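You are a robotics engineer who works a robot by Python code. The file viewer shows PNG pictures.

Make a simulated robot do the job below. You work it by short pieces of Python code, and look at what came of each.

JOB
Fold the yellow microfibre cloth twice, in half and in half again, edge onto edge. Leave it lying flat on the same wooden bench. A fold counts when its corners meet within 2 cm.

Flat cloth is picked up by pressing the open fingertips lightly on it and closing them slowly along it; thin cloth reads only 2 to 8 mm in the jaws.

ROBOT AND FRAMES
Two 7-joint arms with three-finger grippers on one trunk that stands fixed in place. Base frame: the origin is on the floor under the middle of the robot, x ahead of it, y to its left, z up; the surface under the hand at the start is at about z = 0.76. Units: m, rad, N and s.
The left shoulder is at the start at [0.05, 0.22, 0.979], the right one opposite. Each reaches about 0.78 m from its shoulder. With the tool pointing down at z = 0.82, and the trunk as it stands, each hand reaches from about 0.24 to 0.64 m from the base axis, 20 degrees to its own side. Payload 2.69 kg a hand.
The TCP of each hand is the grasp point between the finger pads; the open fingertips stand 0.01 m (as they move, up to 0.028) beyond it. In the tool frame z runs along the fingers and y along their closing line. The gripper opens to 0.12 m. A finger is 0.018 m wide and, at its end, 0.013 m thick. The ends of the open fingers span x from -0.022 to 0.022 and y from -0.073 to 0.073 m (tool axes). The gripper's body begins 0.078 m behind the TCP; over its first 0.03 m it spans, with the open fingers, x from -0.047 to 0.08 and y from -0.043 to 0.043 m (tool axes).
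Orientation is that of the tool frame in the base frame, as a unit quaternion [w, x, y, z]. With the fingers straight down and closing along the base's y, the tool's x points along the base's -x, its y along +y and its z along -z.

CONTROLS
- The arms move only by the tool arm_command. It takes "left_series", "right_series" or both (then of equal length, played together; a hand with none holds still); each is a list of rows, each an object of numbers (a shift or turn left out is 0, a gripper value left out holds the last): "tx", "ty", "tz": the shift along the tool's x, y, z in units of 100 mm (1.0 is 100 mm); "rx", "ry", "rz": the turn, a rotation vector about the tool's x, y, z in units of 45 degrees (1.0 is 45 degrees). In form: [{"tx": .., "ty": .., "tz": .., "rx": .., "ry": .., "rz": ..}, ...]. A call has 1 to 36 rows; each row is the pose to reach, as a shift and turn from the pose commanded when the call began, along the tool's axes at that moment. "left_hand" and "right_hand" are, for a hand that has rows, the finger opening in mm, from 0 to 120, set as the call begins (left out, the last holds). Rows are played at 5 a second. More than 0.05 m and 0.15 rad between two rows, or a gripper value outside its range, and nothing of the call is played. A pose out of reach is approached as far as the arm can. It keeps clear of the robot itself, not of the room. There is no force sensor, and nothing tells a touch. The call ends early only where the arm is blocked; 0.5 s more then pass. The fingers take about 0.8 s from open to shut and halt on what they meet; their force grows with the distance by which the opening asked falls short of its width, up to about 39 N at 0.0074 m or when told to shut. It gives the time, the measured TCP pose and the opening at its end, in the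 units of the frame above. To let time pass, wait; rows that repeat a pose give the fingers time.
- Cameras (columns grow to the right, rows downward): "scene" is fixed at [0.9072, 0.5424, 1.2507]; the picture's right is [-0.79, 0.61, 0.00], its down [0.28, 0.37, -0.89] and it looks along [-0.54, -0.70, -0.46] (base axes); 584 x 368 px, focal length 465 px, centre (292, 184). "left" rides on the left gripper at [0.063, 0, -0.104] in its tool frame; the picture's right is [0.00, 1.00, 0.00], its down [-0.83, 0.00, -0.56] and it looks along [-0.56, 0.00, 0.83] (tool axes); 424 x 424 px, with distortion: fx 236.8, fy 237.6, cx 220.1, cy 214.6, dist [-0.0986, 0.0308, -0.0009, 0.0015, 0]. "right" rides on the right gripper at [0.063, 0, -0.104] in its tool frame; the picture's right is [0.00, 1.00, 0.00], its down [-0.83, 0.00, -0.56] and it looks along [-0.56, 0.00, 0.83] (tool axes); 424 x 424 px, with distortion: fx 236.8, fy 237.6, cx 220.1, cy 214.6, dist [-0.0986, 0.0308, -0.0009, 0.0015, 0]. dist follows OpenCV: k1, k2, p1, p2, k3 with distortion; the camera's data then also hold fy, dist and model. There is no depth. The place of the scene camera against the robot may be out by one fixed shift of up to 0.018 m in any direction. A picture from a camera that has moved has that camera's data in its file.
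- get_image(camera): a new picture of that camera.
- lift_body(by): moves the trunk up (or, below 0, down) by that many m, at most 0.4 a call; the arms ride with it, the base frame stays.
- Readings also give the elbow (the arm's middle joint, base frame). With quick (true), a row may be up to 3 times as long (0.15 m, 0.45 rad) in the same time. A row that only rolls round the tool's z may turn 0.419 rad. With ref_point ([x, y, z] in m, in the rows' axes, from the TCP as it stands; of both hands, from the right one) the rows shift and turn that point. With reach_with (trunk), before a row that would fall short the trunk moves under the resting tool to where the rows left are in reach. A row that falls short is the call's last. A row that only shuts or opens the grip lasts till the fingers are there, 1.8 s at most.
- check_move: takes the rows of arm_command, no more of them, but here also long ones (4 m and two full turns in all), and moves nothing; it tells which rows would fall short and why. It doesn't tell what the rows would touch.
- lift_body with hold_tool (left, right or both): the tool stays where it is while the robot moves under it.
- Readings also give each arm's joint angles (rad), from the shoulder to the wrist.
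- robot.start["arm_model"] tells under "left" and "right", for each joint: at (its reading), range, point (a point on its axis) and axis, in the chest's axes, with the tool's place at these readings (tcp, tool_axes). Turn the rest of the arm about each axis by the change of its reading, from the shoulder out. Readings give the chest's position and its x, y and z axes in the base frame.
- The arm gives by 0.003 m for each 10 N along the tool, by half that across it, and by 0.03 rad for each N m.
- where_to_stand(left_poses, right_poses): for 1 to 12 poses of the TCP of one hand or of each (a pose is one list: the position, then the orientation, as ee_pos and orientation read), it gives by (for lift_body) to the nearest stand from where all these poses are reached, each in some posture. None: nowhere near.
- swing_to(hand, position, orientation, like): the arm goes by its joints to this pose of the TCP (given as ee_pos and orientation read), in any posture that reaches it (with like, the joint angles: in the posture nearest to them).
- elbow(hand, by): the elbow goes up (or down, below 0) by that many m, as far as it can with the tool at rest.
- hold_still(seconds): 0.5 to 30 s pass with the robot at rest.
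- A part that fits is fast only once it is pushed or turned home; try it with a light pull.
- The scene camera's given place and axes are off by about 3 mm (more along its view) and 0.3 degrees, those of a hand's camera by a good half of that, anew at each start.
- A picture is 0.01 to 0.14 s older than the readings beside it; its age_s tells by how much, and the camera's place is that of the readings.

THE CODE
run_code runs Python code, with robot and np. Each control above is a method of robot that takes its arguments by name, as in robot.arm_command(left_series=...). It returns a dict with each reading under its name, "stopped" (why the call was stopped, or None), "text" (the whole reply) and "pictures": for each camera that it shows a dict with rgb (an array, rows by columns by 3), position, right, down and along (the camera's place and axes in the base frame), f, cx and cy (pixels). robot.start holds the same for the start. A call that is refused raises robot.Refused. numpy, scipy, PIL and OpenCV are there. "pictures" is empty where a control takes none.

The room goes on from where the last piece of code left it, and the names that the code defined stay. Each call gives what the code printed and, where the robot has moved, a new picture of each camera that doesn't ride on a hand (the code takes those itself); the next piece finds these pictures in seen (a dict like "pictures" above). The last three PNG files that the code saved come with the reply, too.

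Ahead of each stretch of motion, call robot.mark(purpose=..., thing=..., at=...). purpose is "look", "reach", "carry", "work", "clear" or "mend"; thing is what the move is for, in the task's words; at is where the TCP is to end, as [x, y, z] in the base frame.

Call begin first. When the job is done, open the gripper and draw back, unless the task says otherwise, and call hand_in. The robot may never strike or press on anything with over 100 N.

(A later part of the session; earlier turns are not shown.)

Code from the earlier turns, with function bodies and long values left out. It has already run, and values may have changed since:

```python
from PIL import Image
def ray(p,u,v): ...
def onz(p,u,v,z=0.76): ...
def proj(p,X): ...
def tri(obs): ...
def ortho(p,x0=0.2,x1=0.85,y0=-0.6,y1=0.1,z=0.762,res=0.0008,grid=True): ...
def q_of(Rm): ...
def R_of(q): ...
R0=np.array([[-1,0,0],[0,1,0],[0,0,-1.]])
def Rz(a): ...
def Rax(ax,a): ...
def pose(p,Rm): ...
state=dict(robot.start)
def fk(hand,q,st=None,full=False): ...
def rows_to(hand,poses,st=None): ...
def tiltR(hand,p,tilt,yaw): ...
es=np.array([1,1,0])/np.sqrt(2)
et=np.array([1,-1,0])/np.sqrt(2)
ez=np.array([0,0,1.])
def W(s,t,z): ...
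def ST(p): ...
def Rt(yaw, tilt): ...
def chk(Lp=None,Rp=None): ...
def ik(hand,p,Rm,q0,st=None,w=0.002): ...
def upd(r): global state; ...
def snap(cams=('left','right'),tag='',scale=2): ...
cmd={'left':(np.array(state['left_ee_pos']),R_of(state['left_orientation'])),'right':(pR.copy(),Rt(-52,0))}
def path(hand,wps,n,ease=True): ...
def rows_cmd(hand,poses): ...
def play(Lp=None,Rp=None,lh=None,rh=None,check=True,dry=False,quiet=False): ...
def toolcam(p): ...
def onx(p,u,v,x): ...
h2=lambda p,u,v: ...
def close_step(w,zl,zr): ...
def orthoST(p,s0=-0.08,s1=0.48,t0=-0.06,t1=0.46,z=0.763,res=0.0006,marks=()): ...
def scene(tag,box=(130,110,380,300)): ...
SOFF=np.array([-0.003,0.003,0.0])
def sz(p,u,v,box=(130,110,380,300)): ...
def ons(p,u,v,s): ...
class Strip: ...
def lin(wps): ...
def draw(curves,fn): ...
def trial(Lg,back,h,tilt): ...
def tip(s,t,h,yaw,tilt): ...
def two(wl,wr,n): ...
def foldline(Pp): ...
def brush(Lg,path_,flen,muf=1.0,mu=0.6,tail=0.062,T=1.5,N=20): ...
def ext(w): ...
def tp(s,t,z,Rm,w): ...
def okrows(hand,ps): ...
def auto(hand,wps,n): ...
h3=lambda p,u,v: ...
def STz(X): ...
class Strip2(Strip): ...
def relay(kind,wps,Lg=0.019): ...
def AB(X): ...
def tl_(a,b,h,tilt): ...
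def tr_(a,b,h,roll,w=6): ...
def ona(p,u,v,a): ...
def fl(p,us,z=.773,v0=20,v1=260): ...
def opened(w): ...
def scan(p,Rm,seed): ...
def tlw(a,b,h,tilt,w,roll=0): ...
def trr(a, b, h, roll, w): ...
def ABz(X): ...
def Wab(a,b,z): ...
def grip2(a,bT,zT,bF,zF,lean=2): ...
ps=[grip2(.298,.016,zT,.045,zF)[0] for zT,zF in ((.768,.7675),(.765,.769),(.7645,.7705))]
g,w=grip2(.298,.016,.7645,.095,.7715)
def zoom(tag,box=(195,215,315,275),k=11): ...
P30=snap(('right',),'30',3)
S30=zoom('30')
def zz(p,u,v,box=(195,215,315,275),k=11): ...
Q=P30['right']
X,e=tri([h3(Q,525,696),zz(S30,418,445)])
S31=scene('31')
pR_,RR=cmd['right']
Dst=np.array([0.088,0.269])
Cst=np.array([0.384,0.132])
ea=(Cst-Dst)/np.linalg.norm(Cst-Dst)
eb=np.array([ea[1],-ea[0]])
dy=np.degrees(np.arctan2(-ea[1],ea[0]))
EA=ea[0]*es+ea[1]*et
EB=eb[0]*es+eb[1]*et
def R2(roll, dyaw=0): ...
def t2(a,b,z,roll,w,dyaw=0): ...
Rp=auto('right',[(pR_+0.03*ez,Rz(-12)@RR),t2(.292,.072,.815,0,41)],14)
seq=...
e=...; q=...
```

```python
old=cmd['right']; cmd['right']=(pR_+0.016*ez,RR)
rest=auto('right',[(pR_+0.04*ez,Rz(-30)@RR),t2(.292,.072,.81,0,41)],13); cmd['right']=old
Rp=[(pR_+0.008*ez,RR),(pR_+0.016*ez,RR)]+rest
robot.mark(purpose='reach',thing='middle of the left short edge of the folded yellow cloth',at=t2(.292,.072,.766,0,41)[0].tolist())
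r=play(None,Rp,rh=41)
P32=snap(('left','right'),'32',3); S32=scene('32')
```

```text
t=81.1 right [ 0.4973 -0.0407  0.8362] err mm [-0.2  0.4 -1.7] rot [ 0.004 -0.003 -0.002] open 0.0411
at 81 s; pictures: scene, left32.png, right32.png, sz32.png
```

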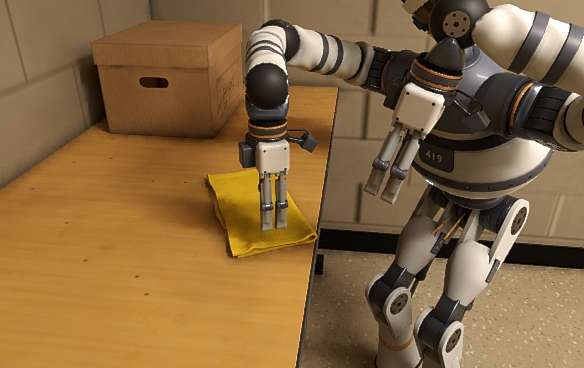

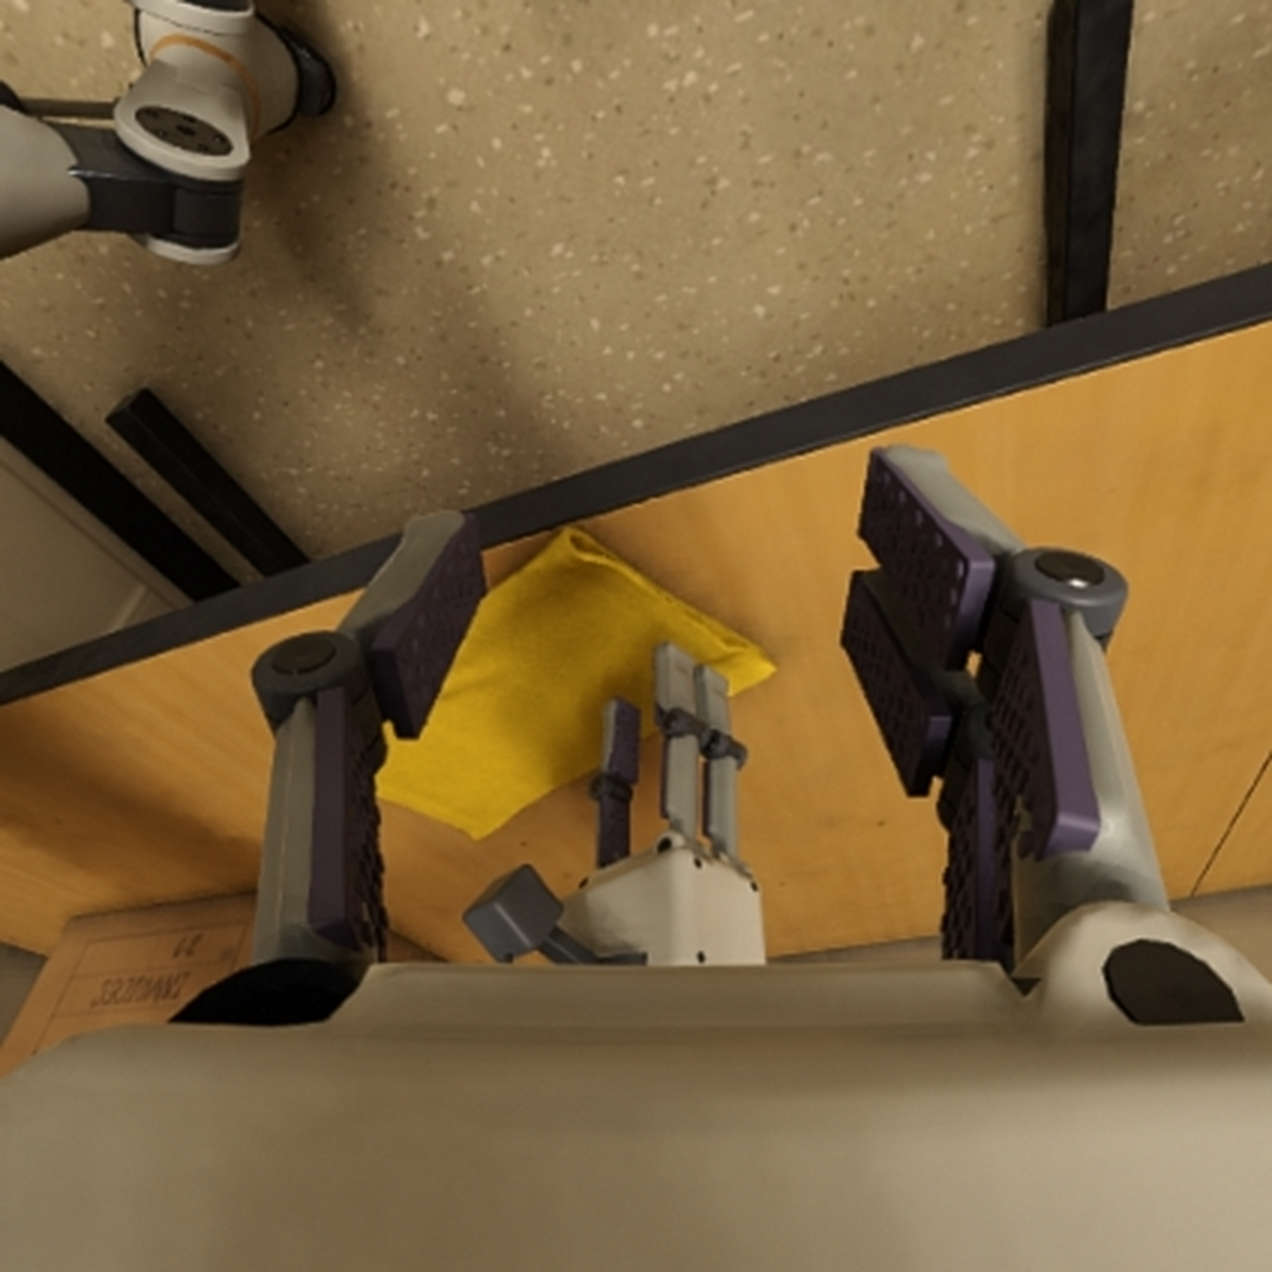

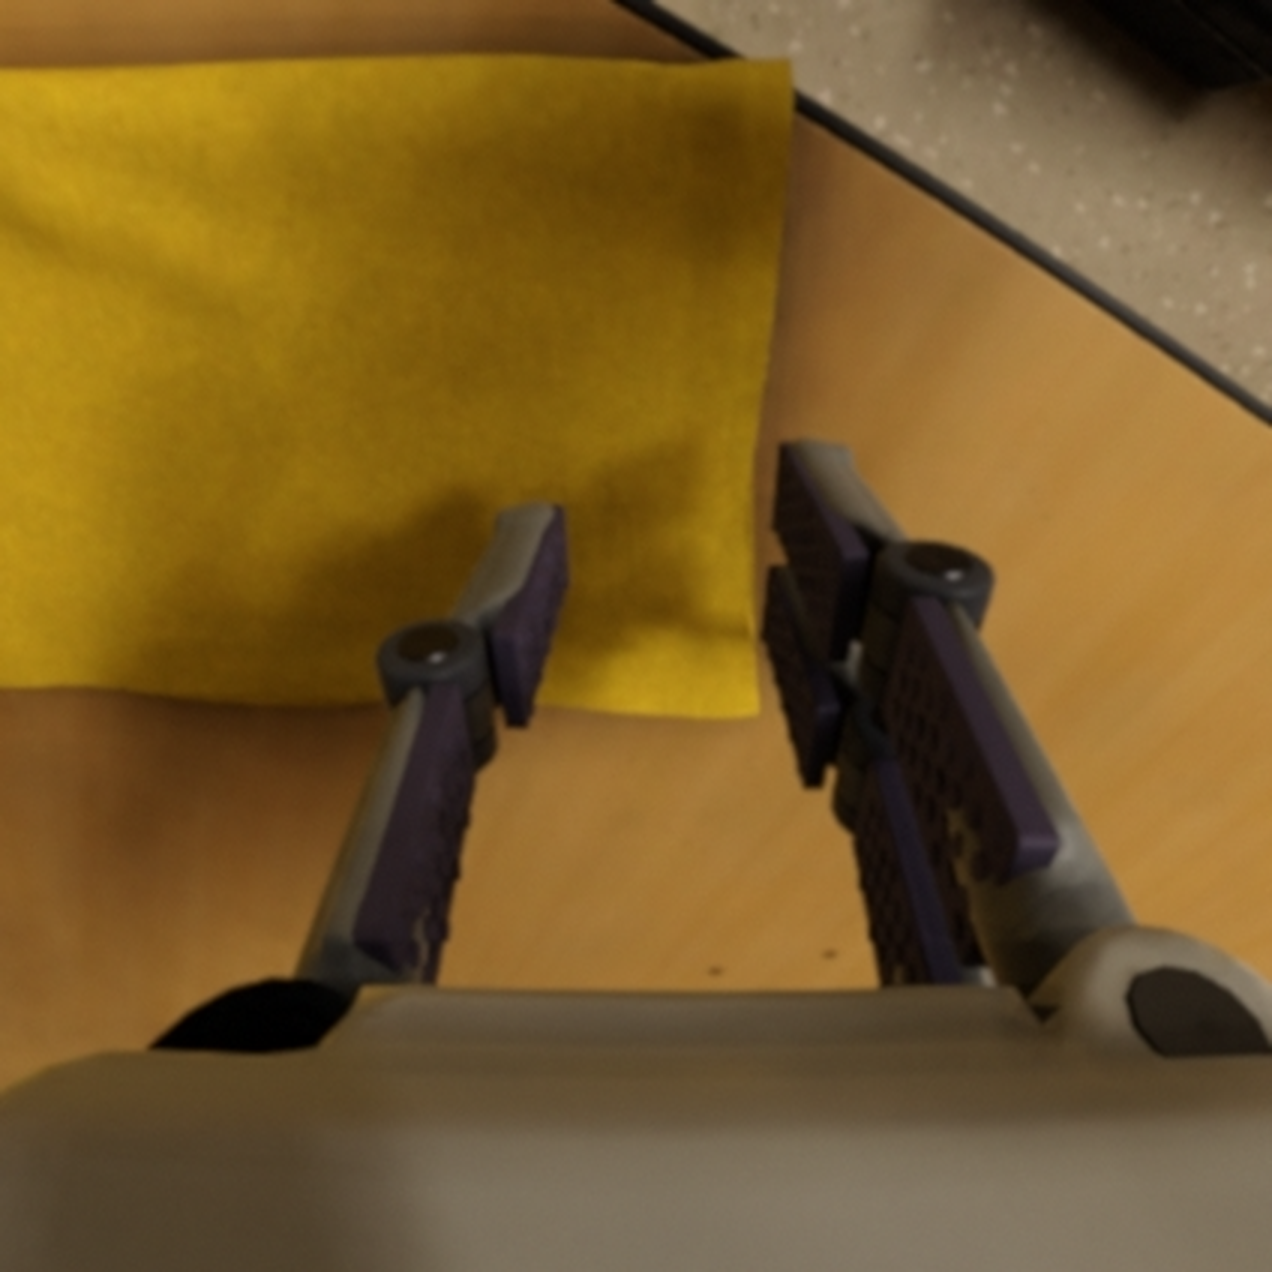

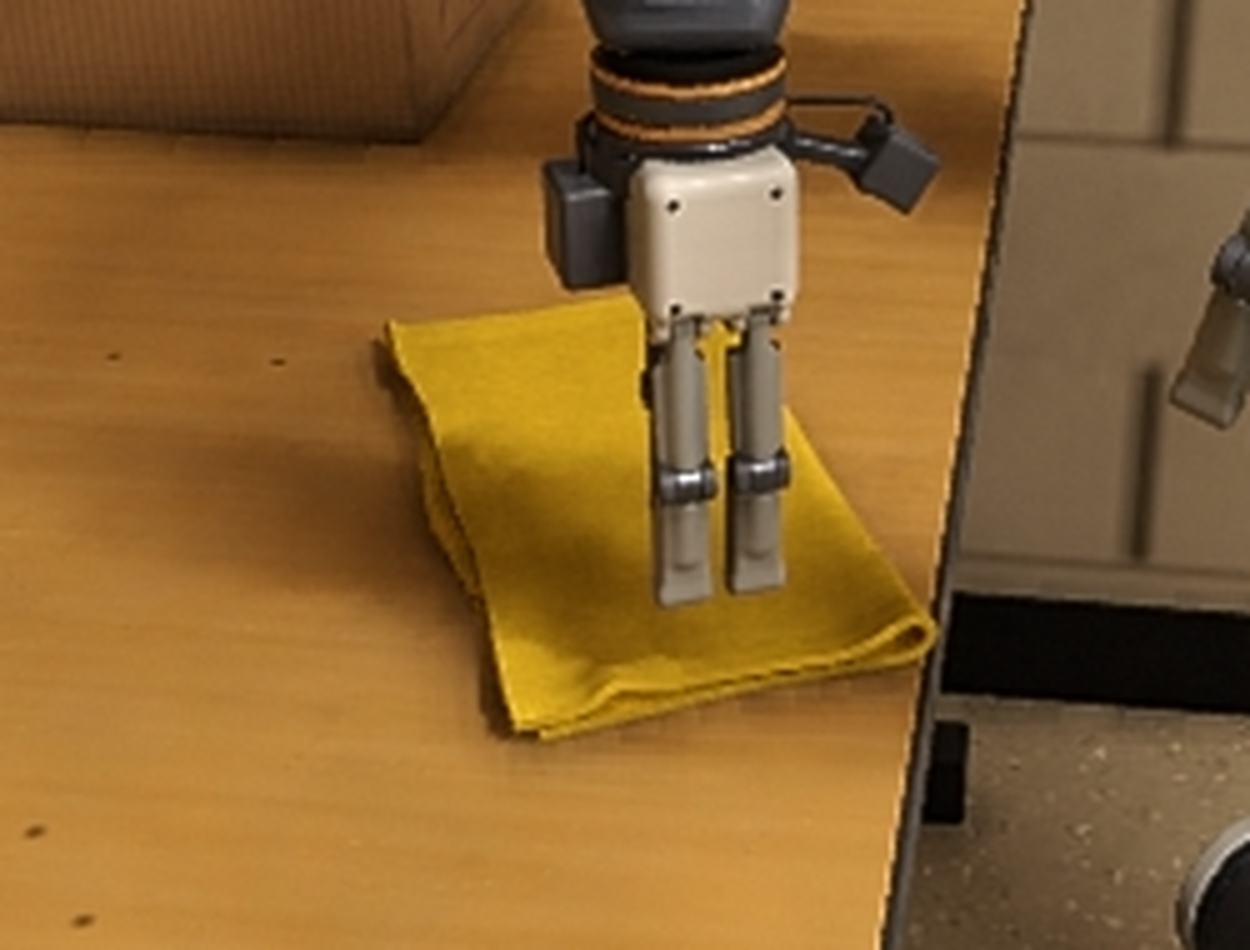

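```python
Q=P32['right'];QL=P32['left']
print('short edge',[AB(onz(*h3(Q,u,v),z)) for u,v,z in [(759,714,.769),(753,620,.774),(754,500,.768),(762,400,.768),(778,250,.77),(792,62,.773)]])
print('first fold',[AB(onz(*h3(Q,u,v),.772)) for u,v in [(5,68),(250,62),(500,54),(700,64)]])
print('free edge',[AB(onz(*h3(Q,u,v),.767)) for u,v in [(5,687),(100,687),(250,703),(600,712)]])
X,e=tri([h3(QL,478,838),sz(S32,388,324)]);print('A',ABz(X),e, AB(onz(*h3(QL,478,838),.773)),AB(onz(*sz(S32,388,324),.773)))
print('right end',[AB(onz(*sz(S32,u,v),.768)) for u,v in [(430,323),(520,316),(620,297)]],[AB(onz(*h3(QL,u,v),.768)) for u,v in [(440,822),(385,797)]],'apex',AB(onz(*sz(S31,712,279),.779)))
def fold2(wps,Lg,m=0.046,Ltot=0.326):
    s=Strip2(Lg,0.4,Ltot-m+0.0125,2,0.0125); tf=s.x[-1,0]; cur=[]; out=[]
    prev=(s.x[0,0]+0.0125,0,0)
    for a_,h,ang in wps:
        w=(tf-a_,h,ang); s.run(lin([prev,w]),0.5); prev=w; cur.append(s.x.copy()-[tf-0.28,0]); k=s.x[:,1]<0.04
        out.append((round(float(s.x[-1,0]-s.x[k,0].min()),4),round(float(s.x[-1,0]-tf),3)))
    return out,cur
wps=[(.265,.035,-55),(.225,.08,-85),(.17,.105,-95),(.125,.092,-112),(.088,.06,-132),(.058,.026,-148)]
for Lg,f in ((0.018,'sima.png'),(0.024,'simb.png')):
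    o,c=fold2(wps,Lg); print(o); draw(c,f)
```

```text
short edge [array([ 0.3218, -0.0034]), array([0.3163, 0.0339]), array([0.3147, 0.0664]), array([0.3146, 0.0918]), array([0.3152, 0.1245]), array([0.3146, 0.1574])]
first fold [array([0.1618, 0.1573]), array([0.2104, 0.1581]), array([0.2592, 0.1585]), array([0.2973, 0.1569])]
free edge [array([0.0739, 0.0012]), array([0.1084, 0.002 ]), array([ 0.1588, -0.0034]), array([ 0.2723, -0.0048])]
A [-0.0066 -0.0038  0.0053] [0.0018, 0.0018] [-0.0015 -0.0006] [ 0.0071 -0.0051]
right end [array([0.0017, 0.0149]), array([0.007 , 0.0563]), array([0.0011, 0.1058])] [array([-0.0089,  0.0337]), array([-0.004 ,  0.0878])] apex [0.0175 0.1471]
[(0.266, 0.001), (0.2144, 0.001), (0.182, 0.001), (0.1758, 0.001), (0.1653, 0.001), (0.1598, 0.001)]
[(0.2669, 0.002), (0.2159, 0.002), (0.1841, 0.002), (0.1773, 0.002), (0.1724, 0.002), (0.1587, 0.002)]
at 81 s; pictures: sima.png, simb.png
```

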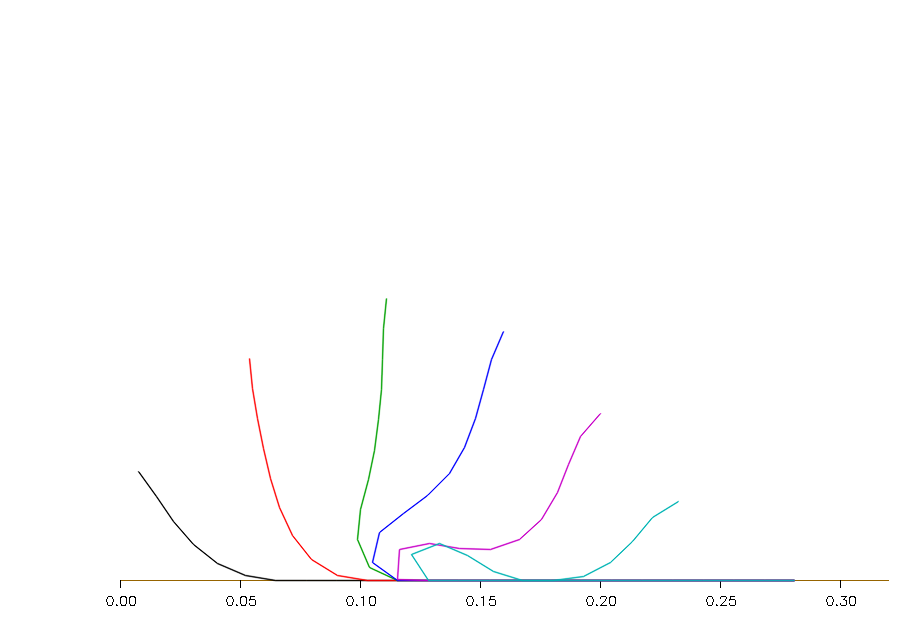

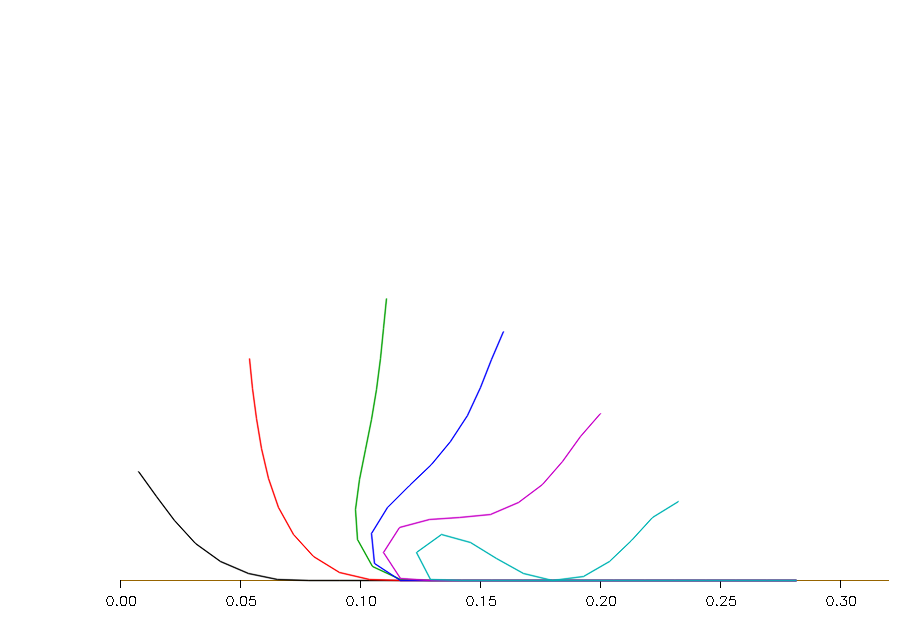

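```python
r=play(None,auto('right',[t2(.285,.075,.7652,0,41)],7))
robot.mark(purpose='work',thing='pinch both layers at the short edge of the yellow cloth',at=t2(.269,.075,.7655,0,9)[0].tolist())
for w in (34,27,20):
    r=play(None,[t2(.2645+w/2000,.075,.7654,0,w)],rh=w,check=False)
P33=snap(('left','right'),'33',3); S33=zoom('33',(205,200,325,270))
```

```text
t=82.9 right [ 0.4929 -0.0455  0.7938] err mm [0.6 1.1 0.7] rot [ 0.002 -0.002 -0.006] open 0.0411
t=83.6 right [ 0.4918 -0.0503  0.7943] err mm [ 0.7 -0.4  0.9] rot [-0.003 -0.004 -0.   ] open 0.0308
t=84.1 right [ 0.4891 -0.0527  0.7949] err mm [-0.8  0.5  1.6] rot [-0.005 -0.005 -0.002] open 0.026
t=84.7 right [ 0.4885 -0.0559  0.7943] err mm [-0.2  0.6  1.3] rot [-0.003 -0.004 -0.   ] open 0.0179
at 85 s; pictures: scene, left33.png, right33.png, zz33.png
```

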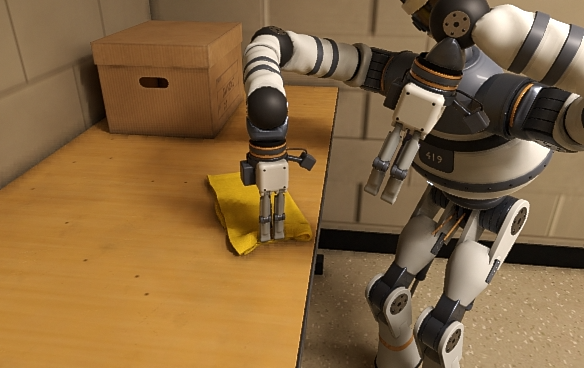

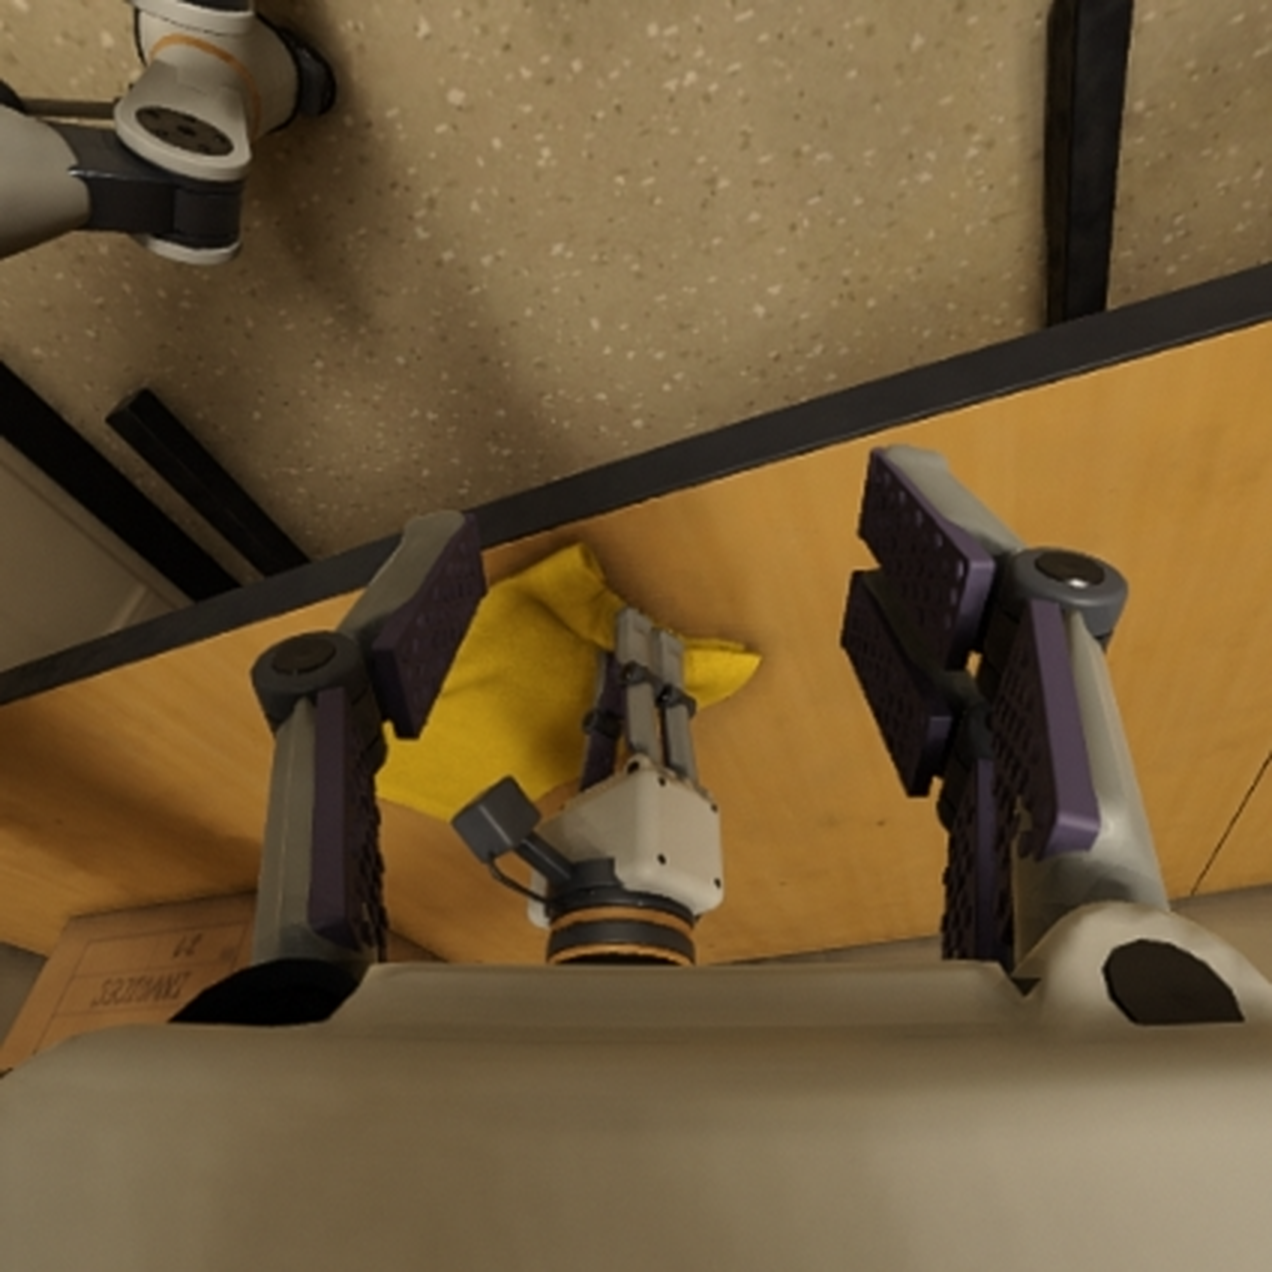

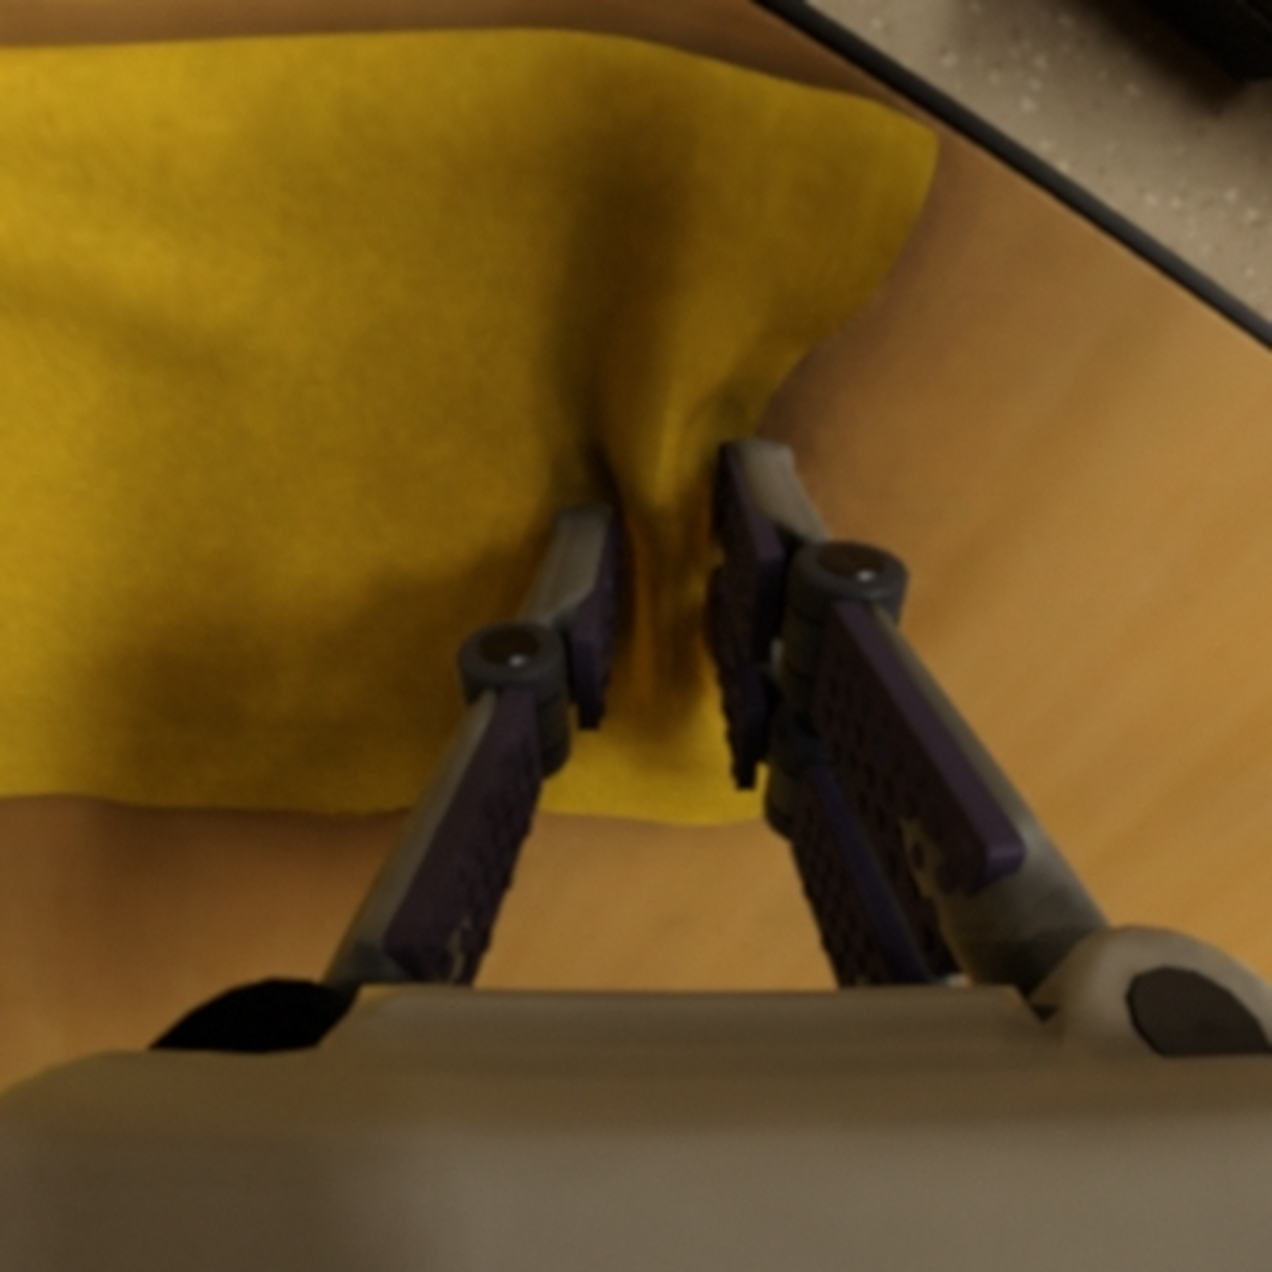

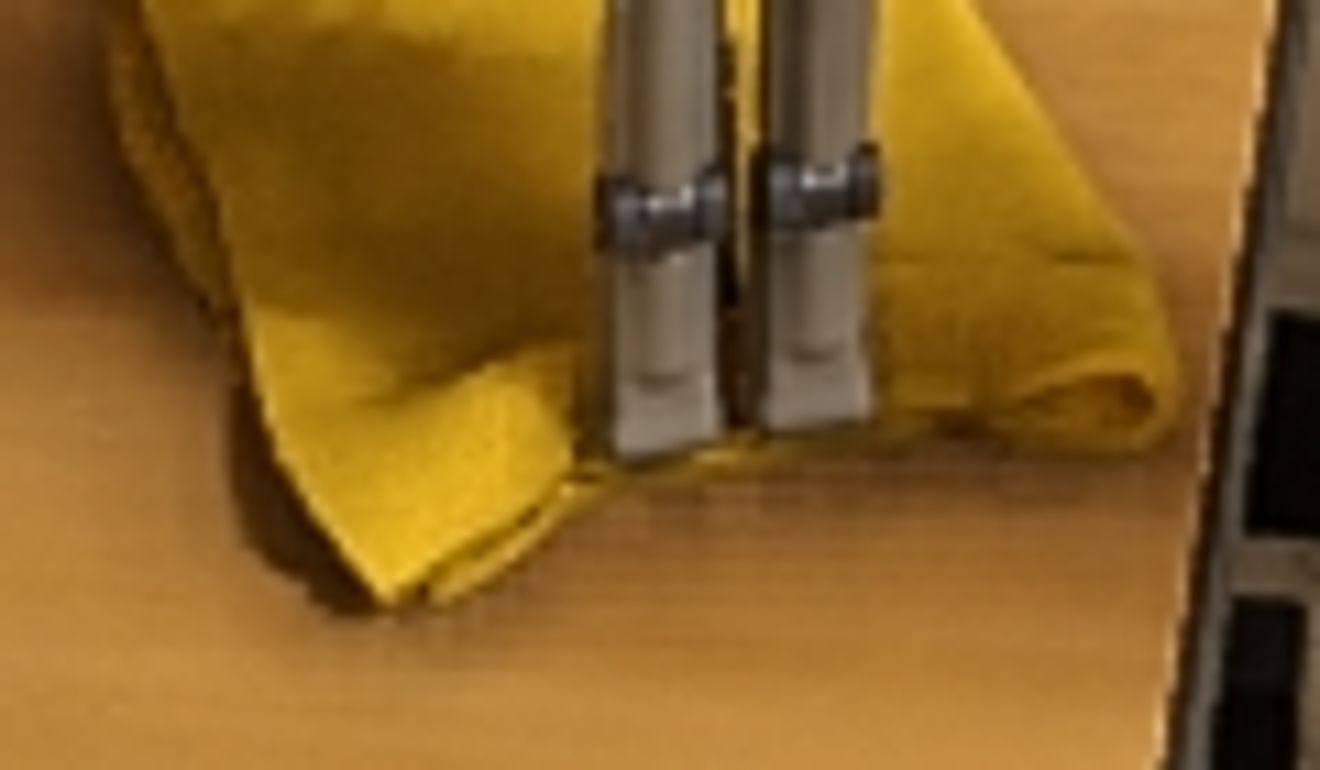

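```python
r=play(None,[t2(.2645+.0065,.075,.7654,0,13)],rh=13,check=False)
r=play(None,[t2(.2645+.005,.075,.7658,0,10)]*2,rh=0,check=False)
P34=snap(('right',),'34',3); S34=zoom('34',(205,200,325,270))
```

```text
t=85.8 right [ 0.4876 -0.0596  0.7937] err mm [0.2 0.1 1.2] rot [ 0.004 -0.003 -0.002] open 0.0127
t=86.8 right [ 0.4883 -0.0601  0.795 ] err mm [1.4 1.1 2.4] rot [-0.002  0.    -0.   ] open 0.0076
at 87 s; pictures: scene, right34.png, zz34.png
```

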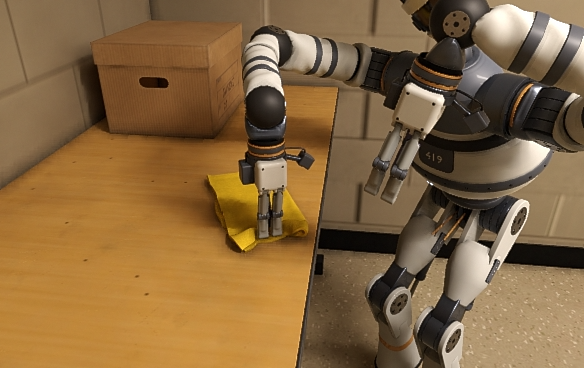

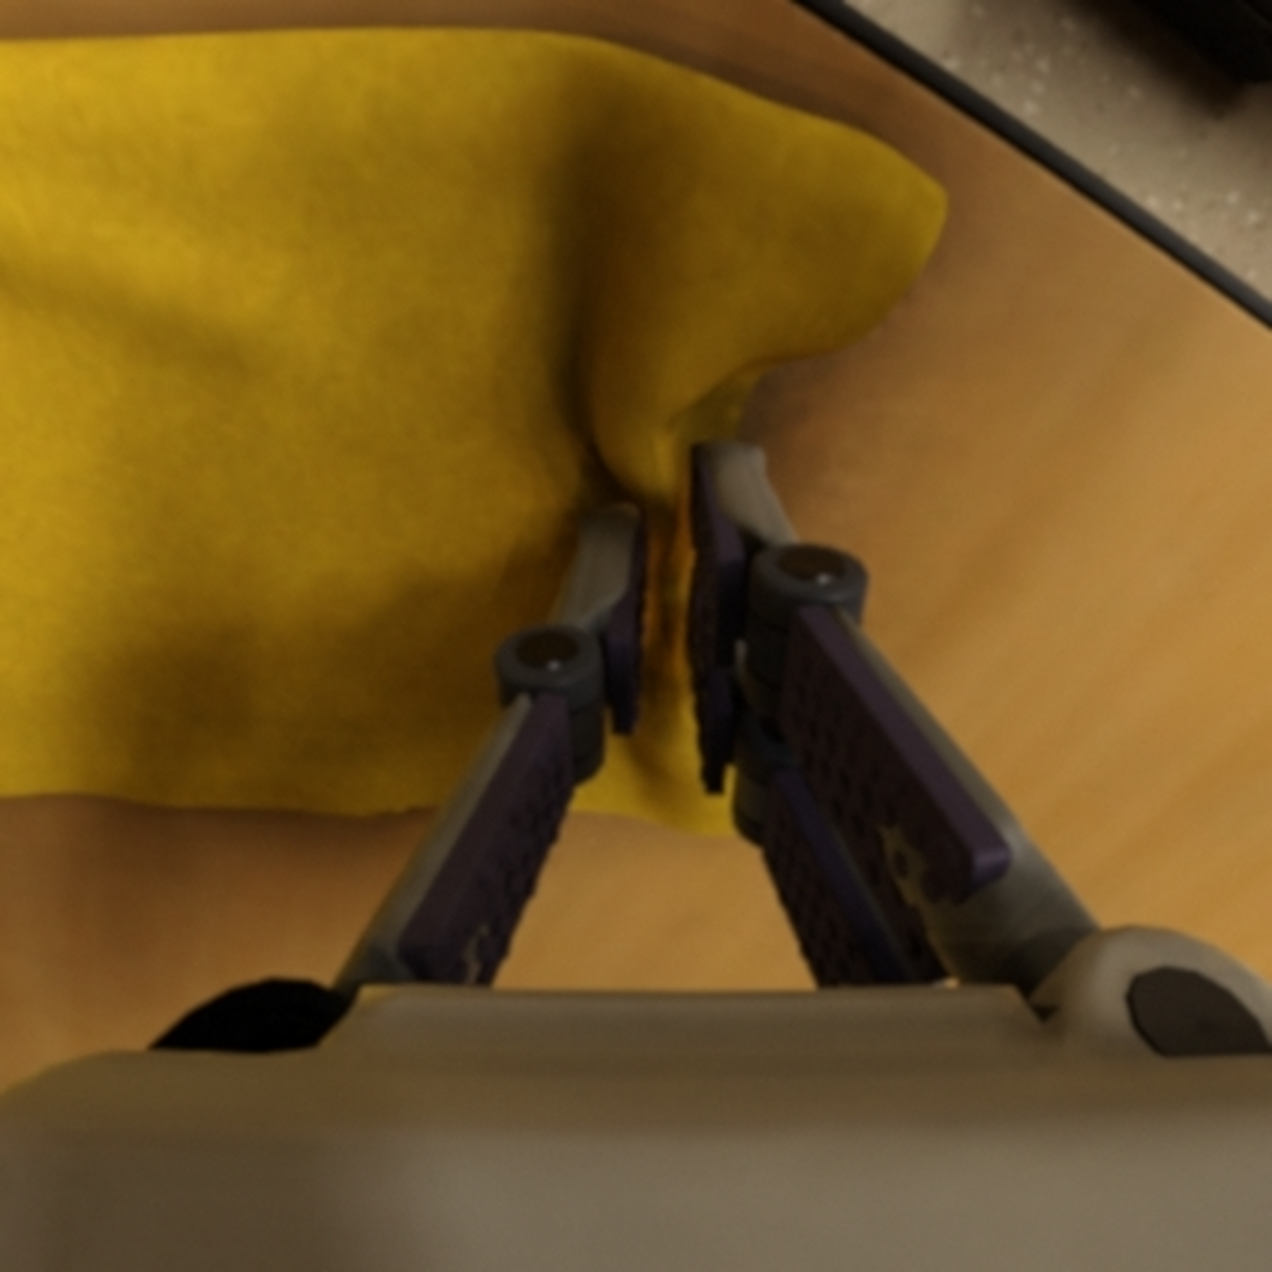

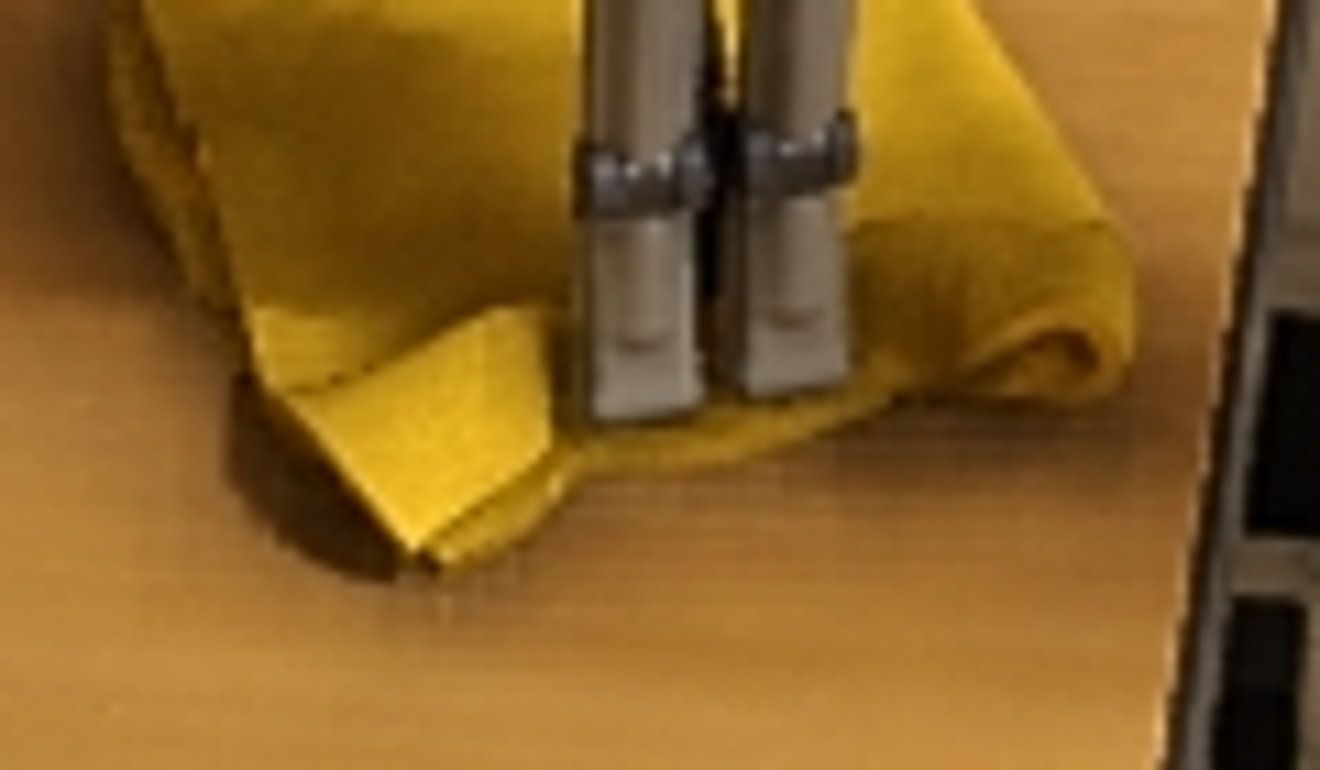

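```python
robot.mark(purpose='work',thing='second fold of the yellow cloth, short edge onto short edge',at=t2(.058,.075,.795,58,8)[0].tolist())
Rp=auto('right',[t2(.258,.075,.797,0,8),t2(.218,.075,.843,2,8),t2(.163,.075,.866,10,8)],13)
r=play(None,Rp)
P35=snap(('left','right'),'35',3); S35=scene('35')
```

```text
t=89.9 right [ 0.4492 -0.1658  0.892 ] err mm [ 0.6 -0.3 -0.2] rot [ 0.004  0.004 -0.002] open 0.0076
at 90 s; pictures: scene, left35.png, right35.png, sz35.png
```

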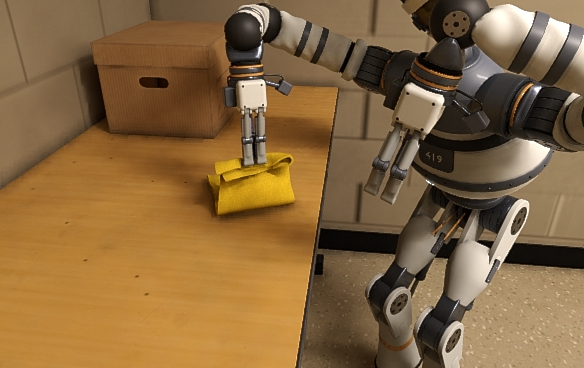

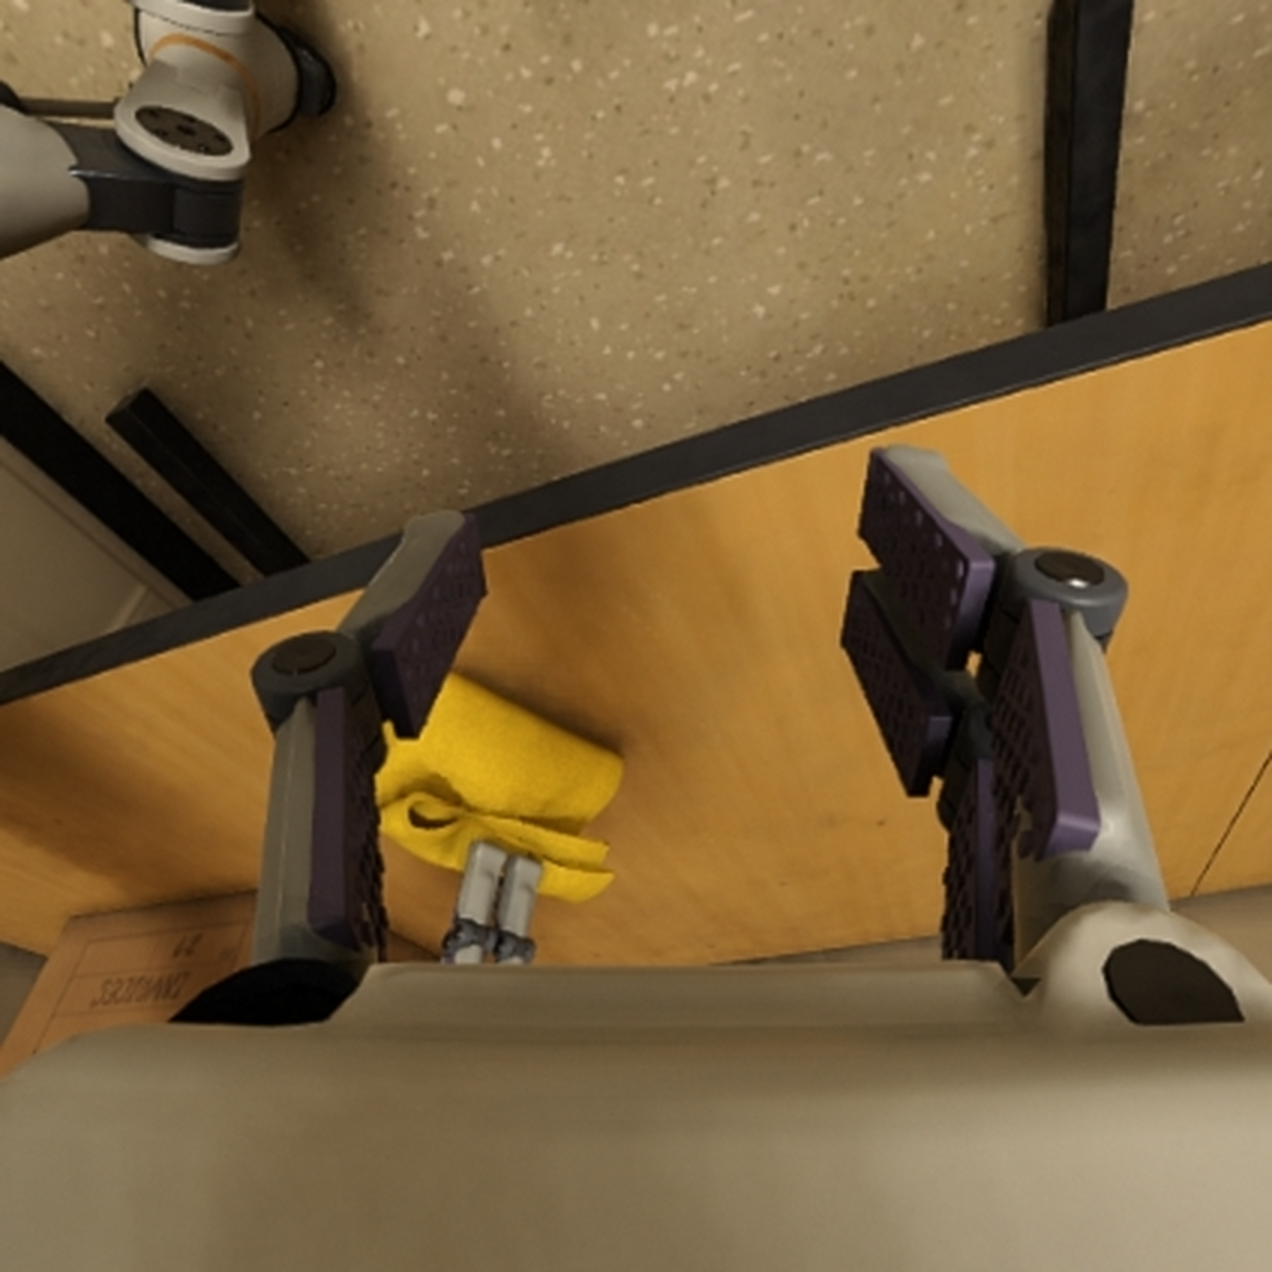

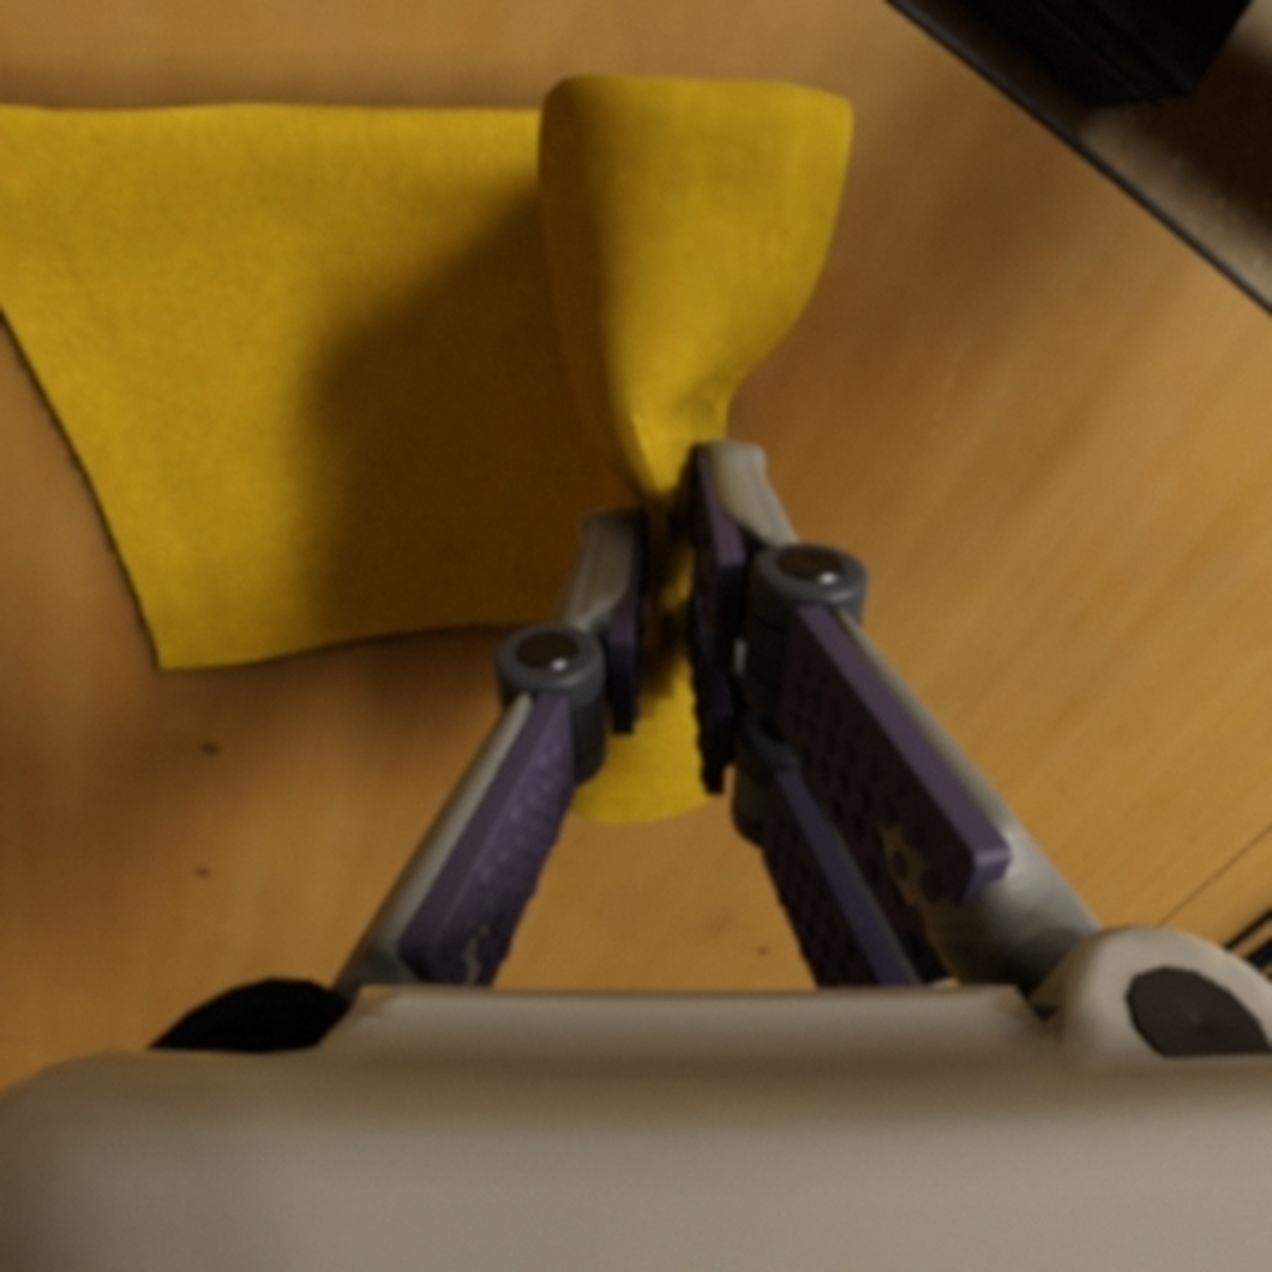

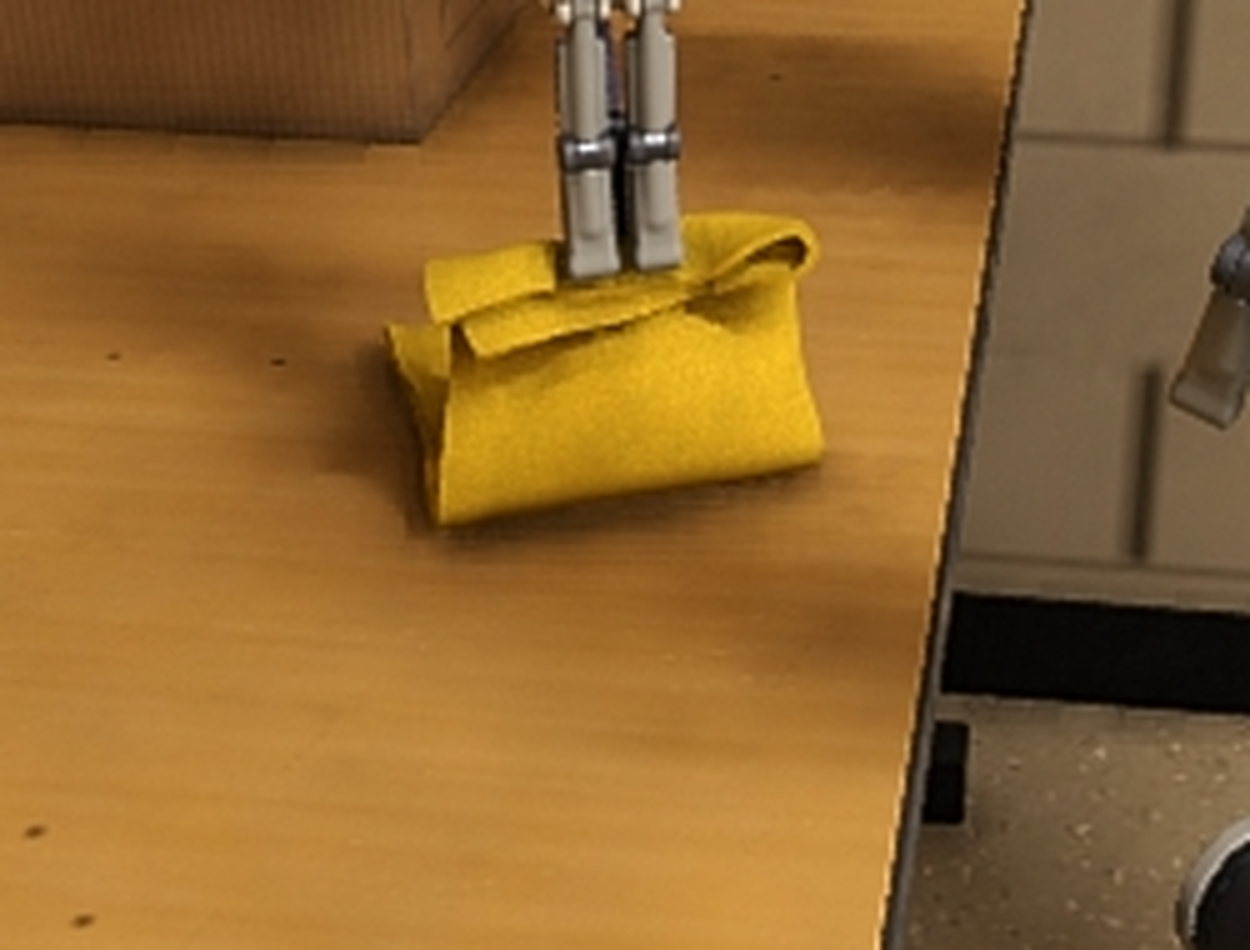

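```python
print(cmd['right'][0], ABz(cmd['right'][0]))
```

```text
[ 0.4486 -0.1655  0.8922] [0.1584 0.075  0.1292]
at 90 s; pictures: none, as the robot has not moved
```

```python
P36=snap(('left','right'),'',3); S36=scene('36')
```

```text
at 90 s; pictures: left.png, right.png, sz36.png
```

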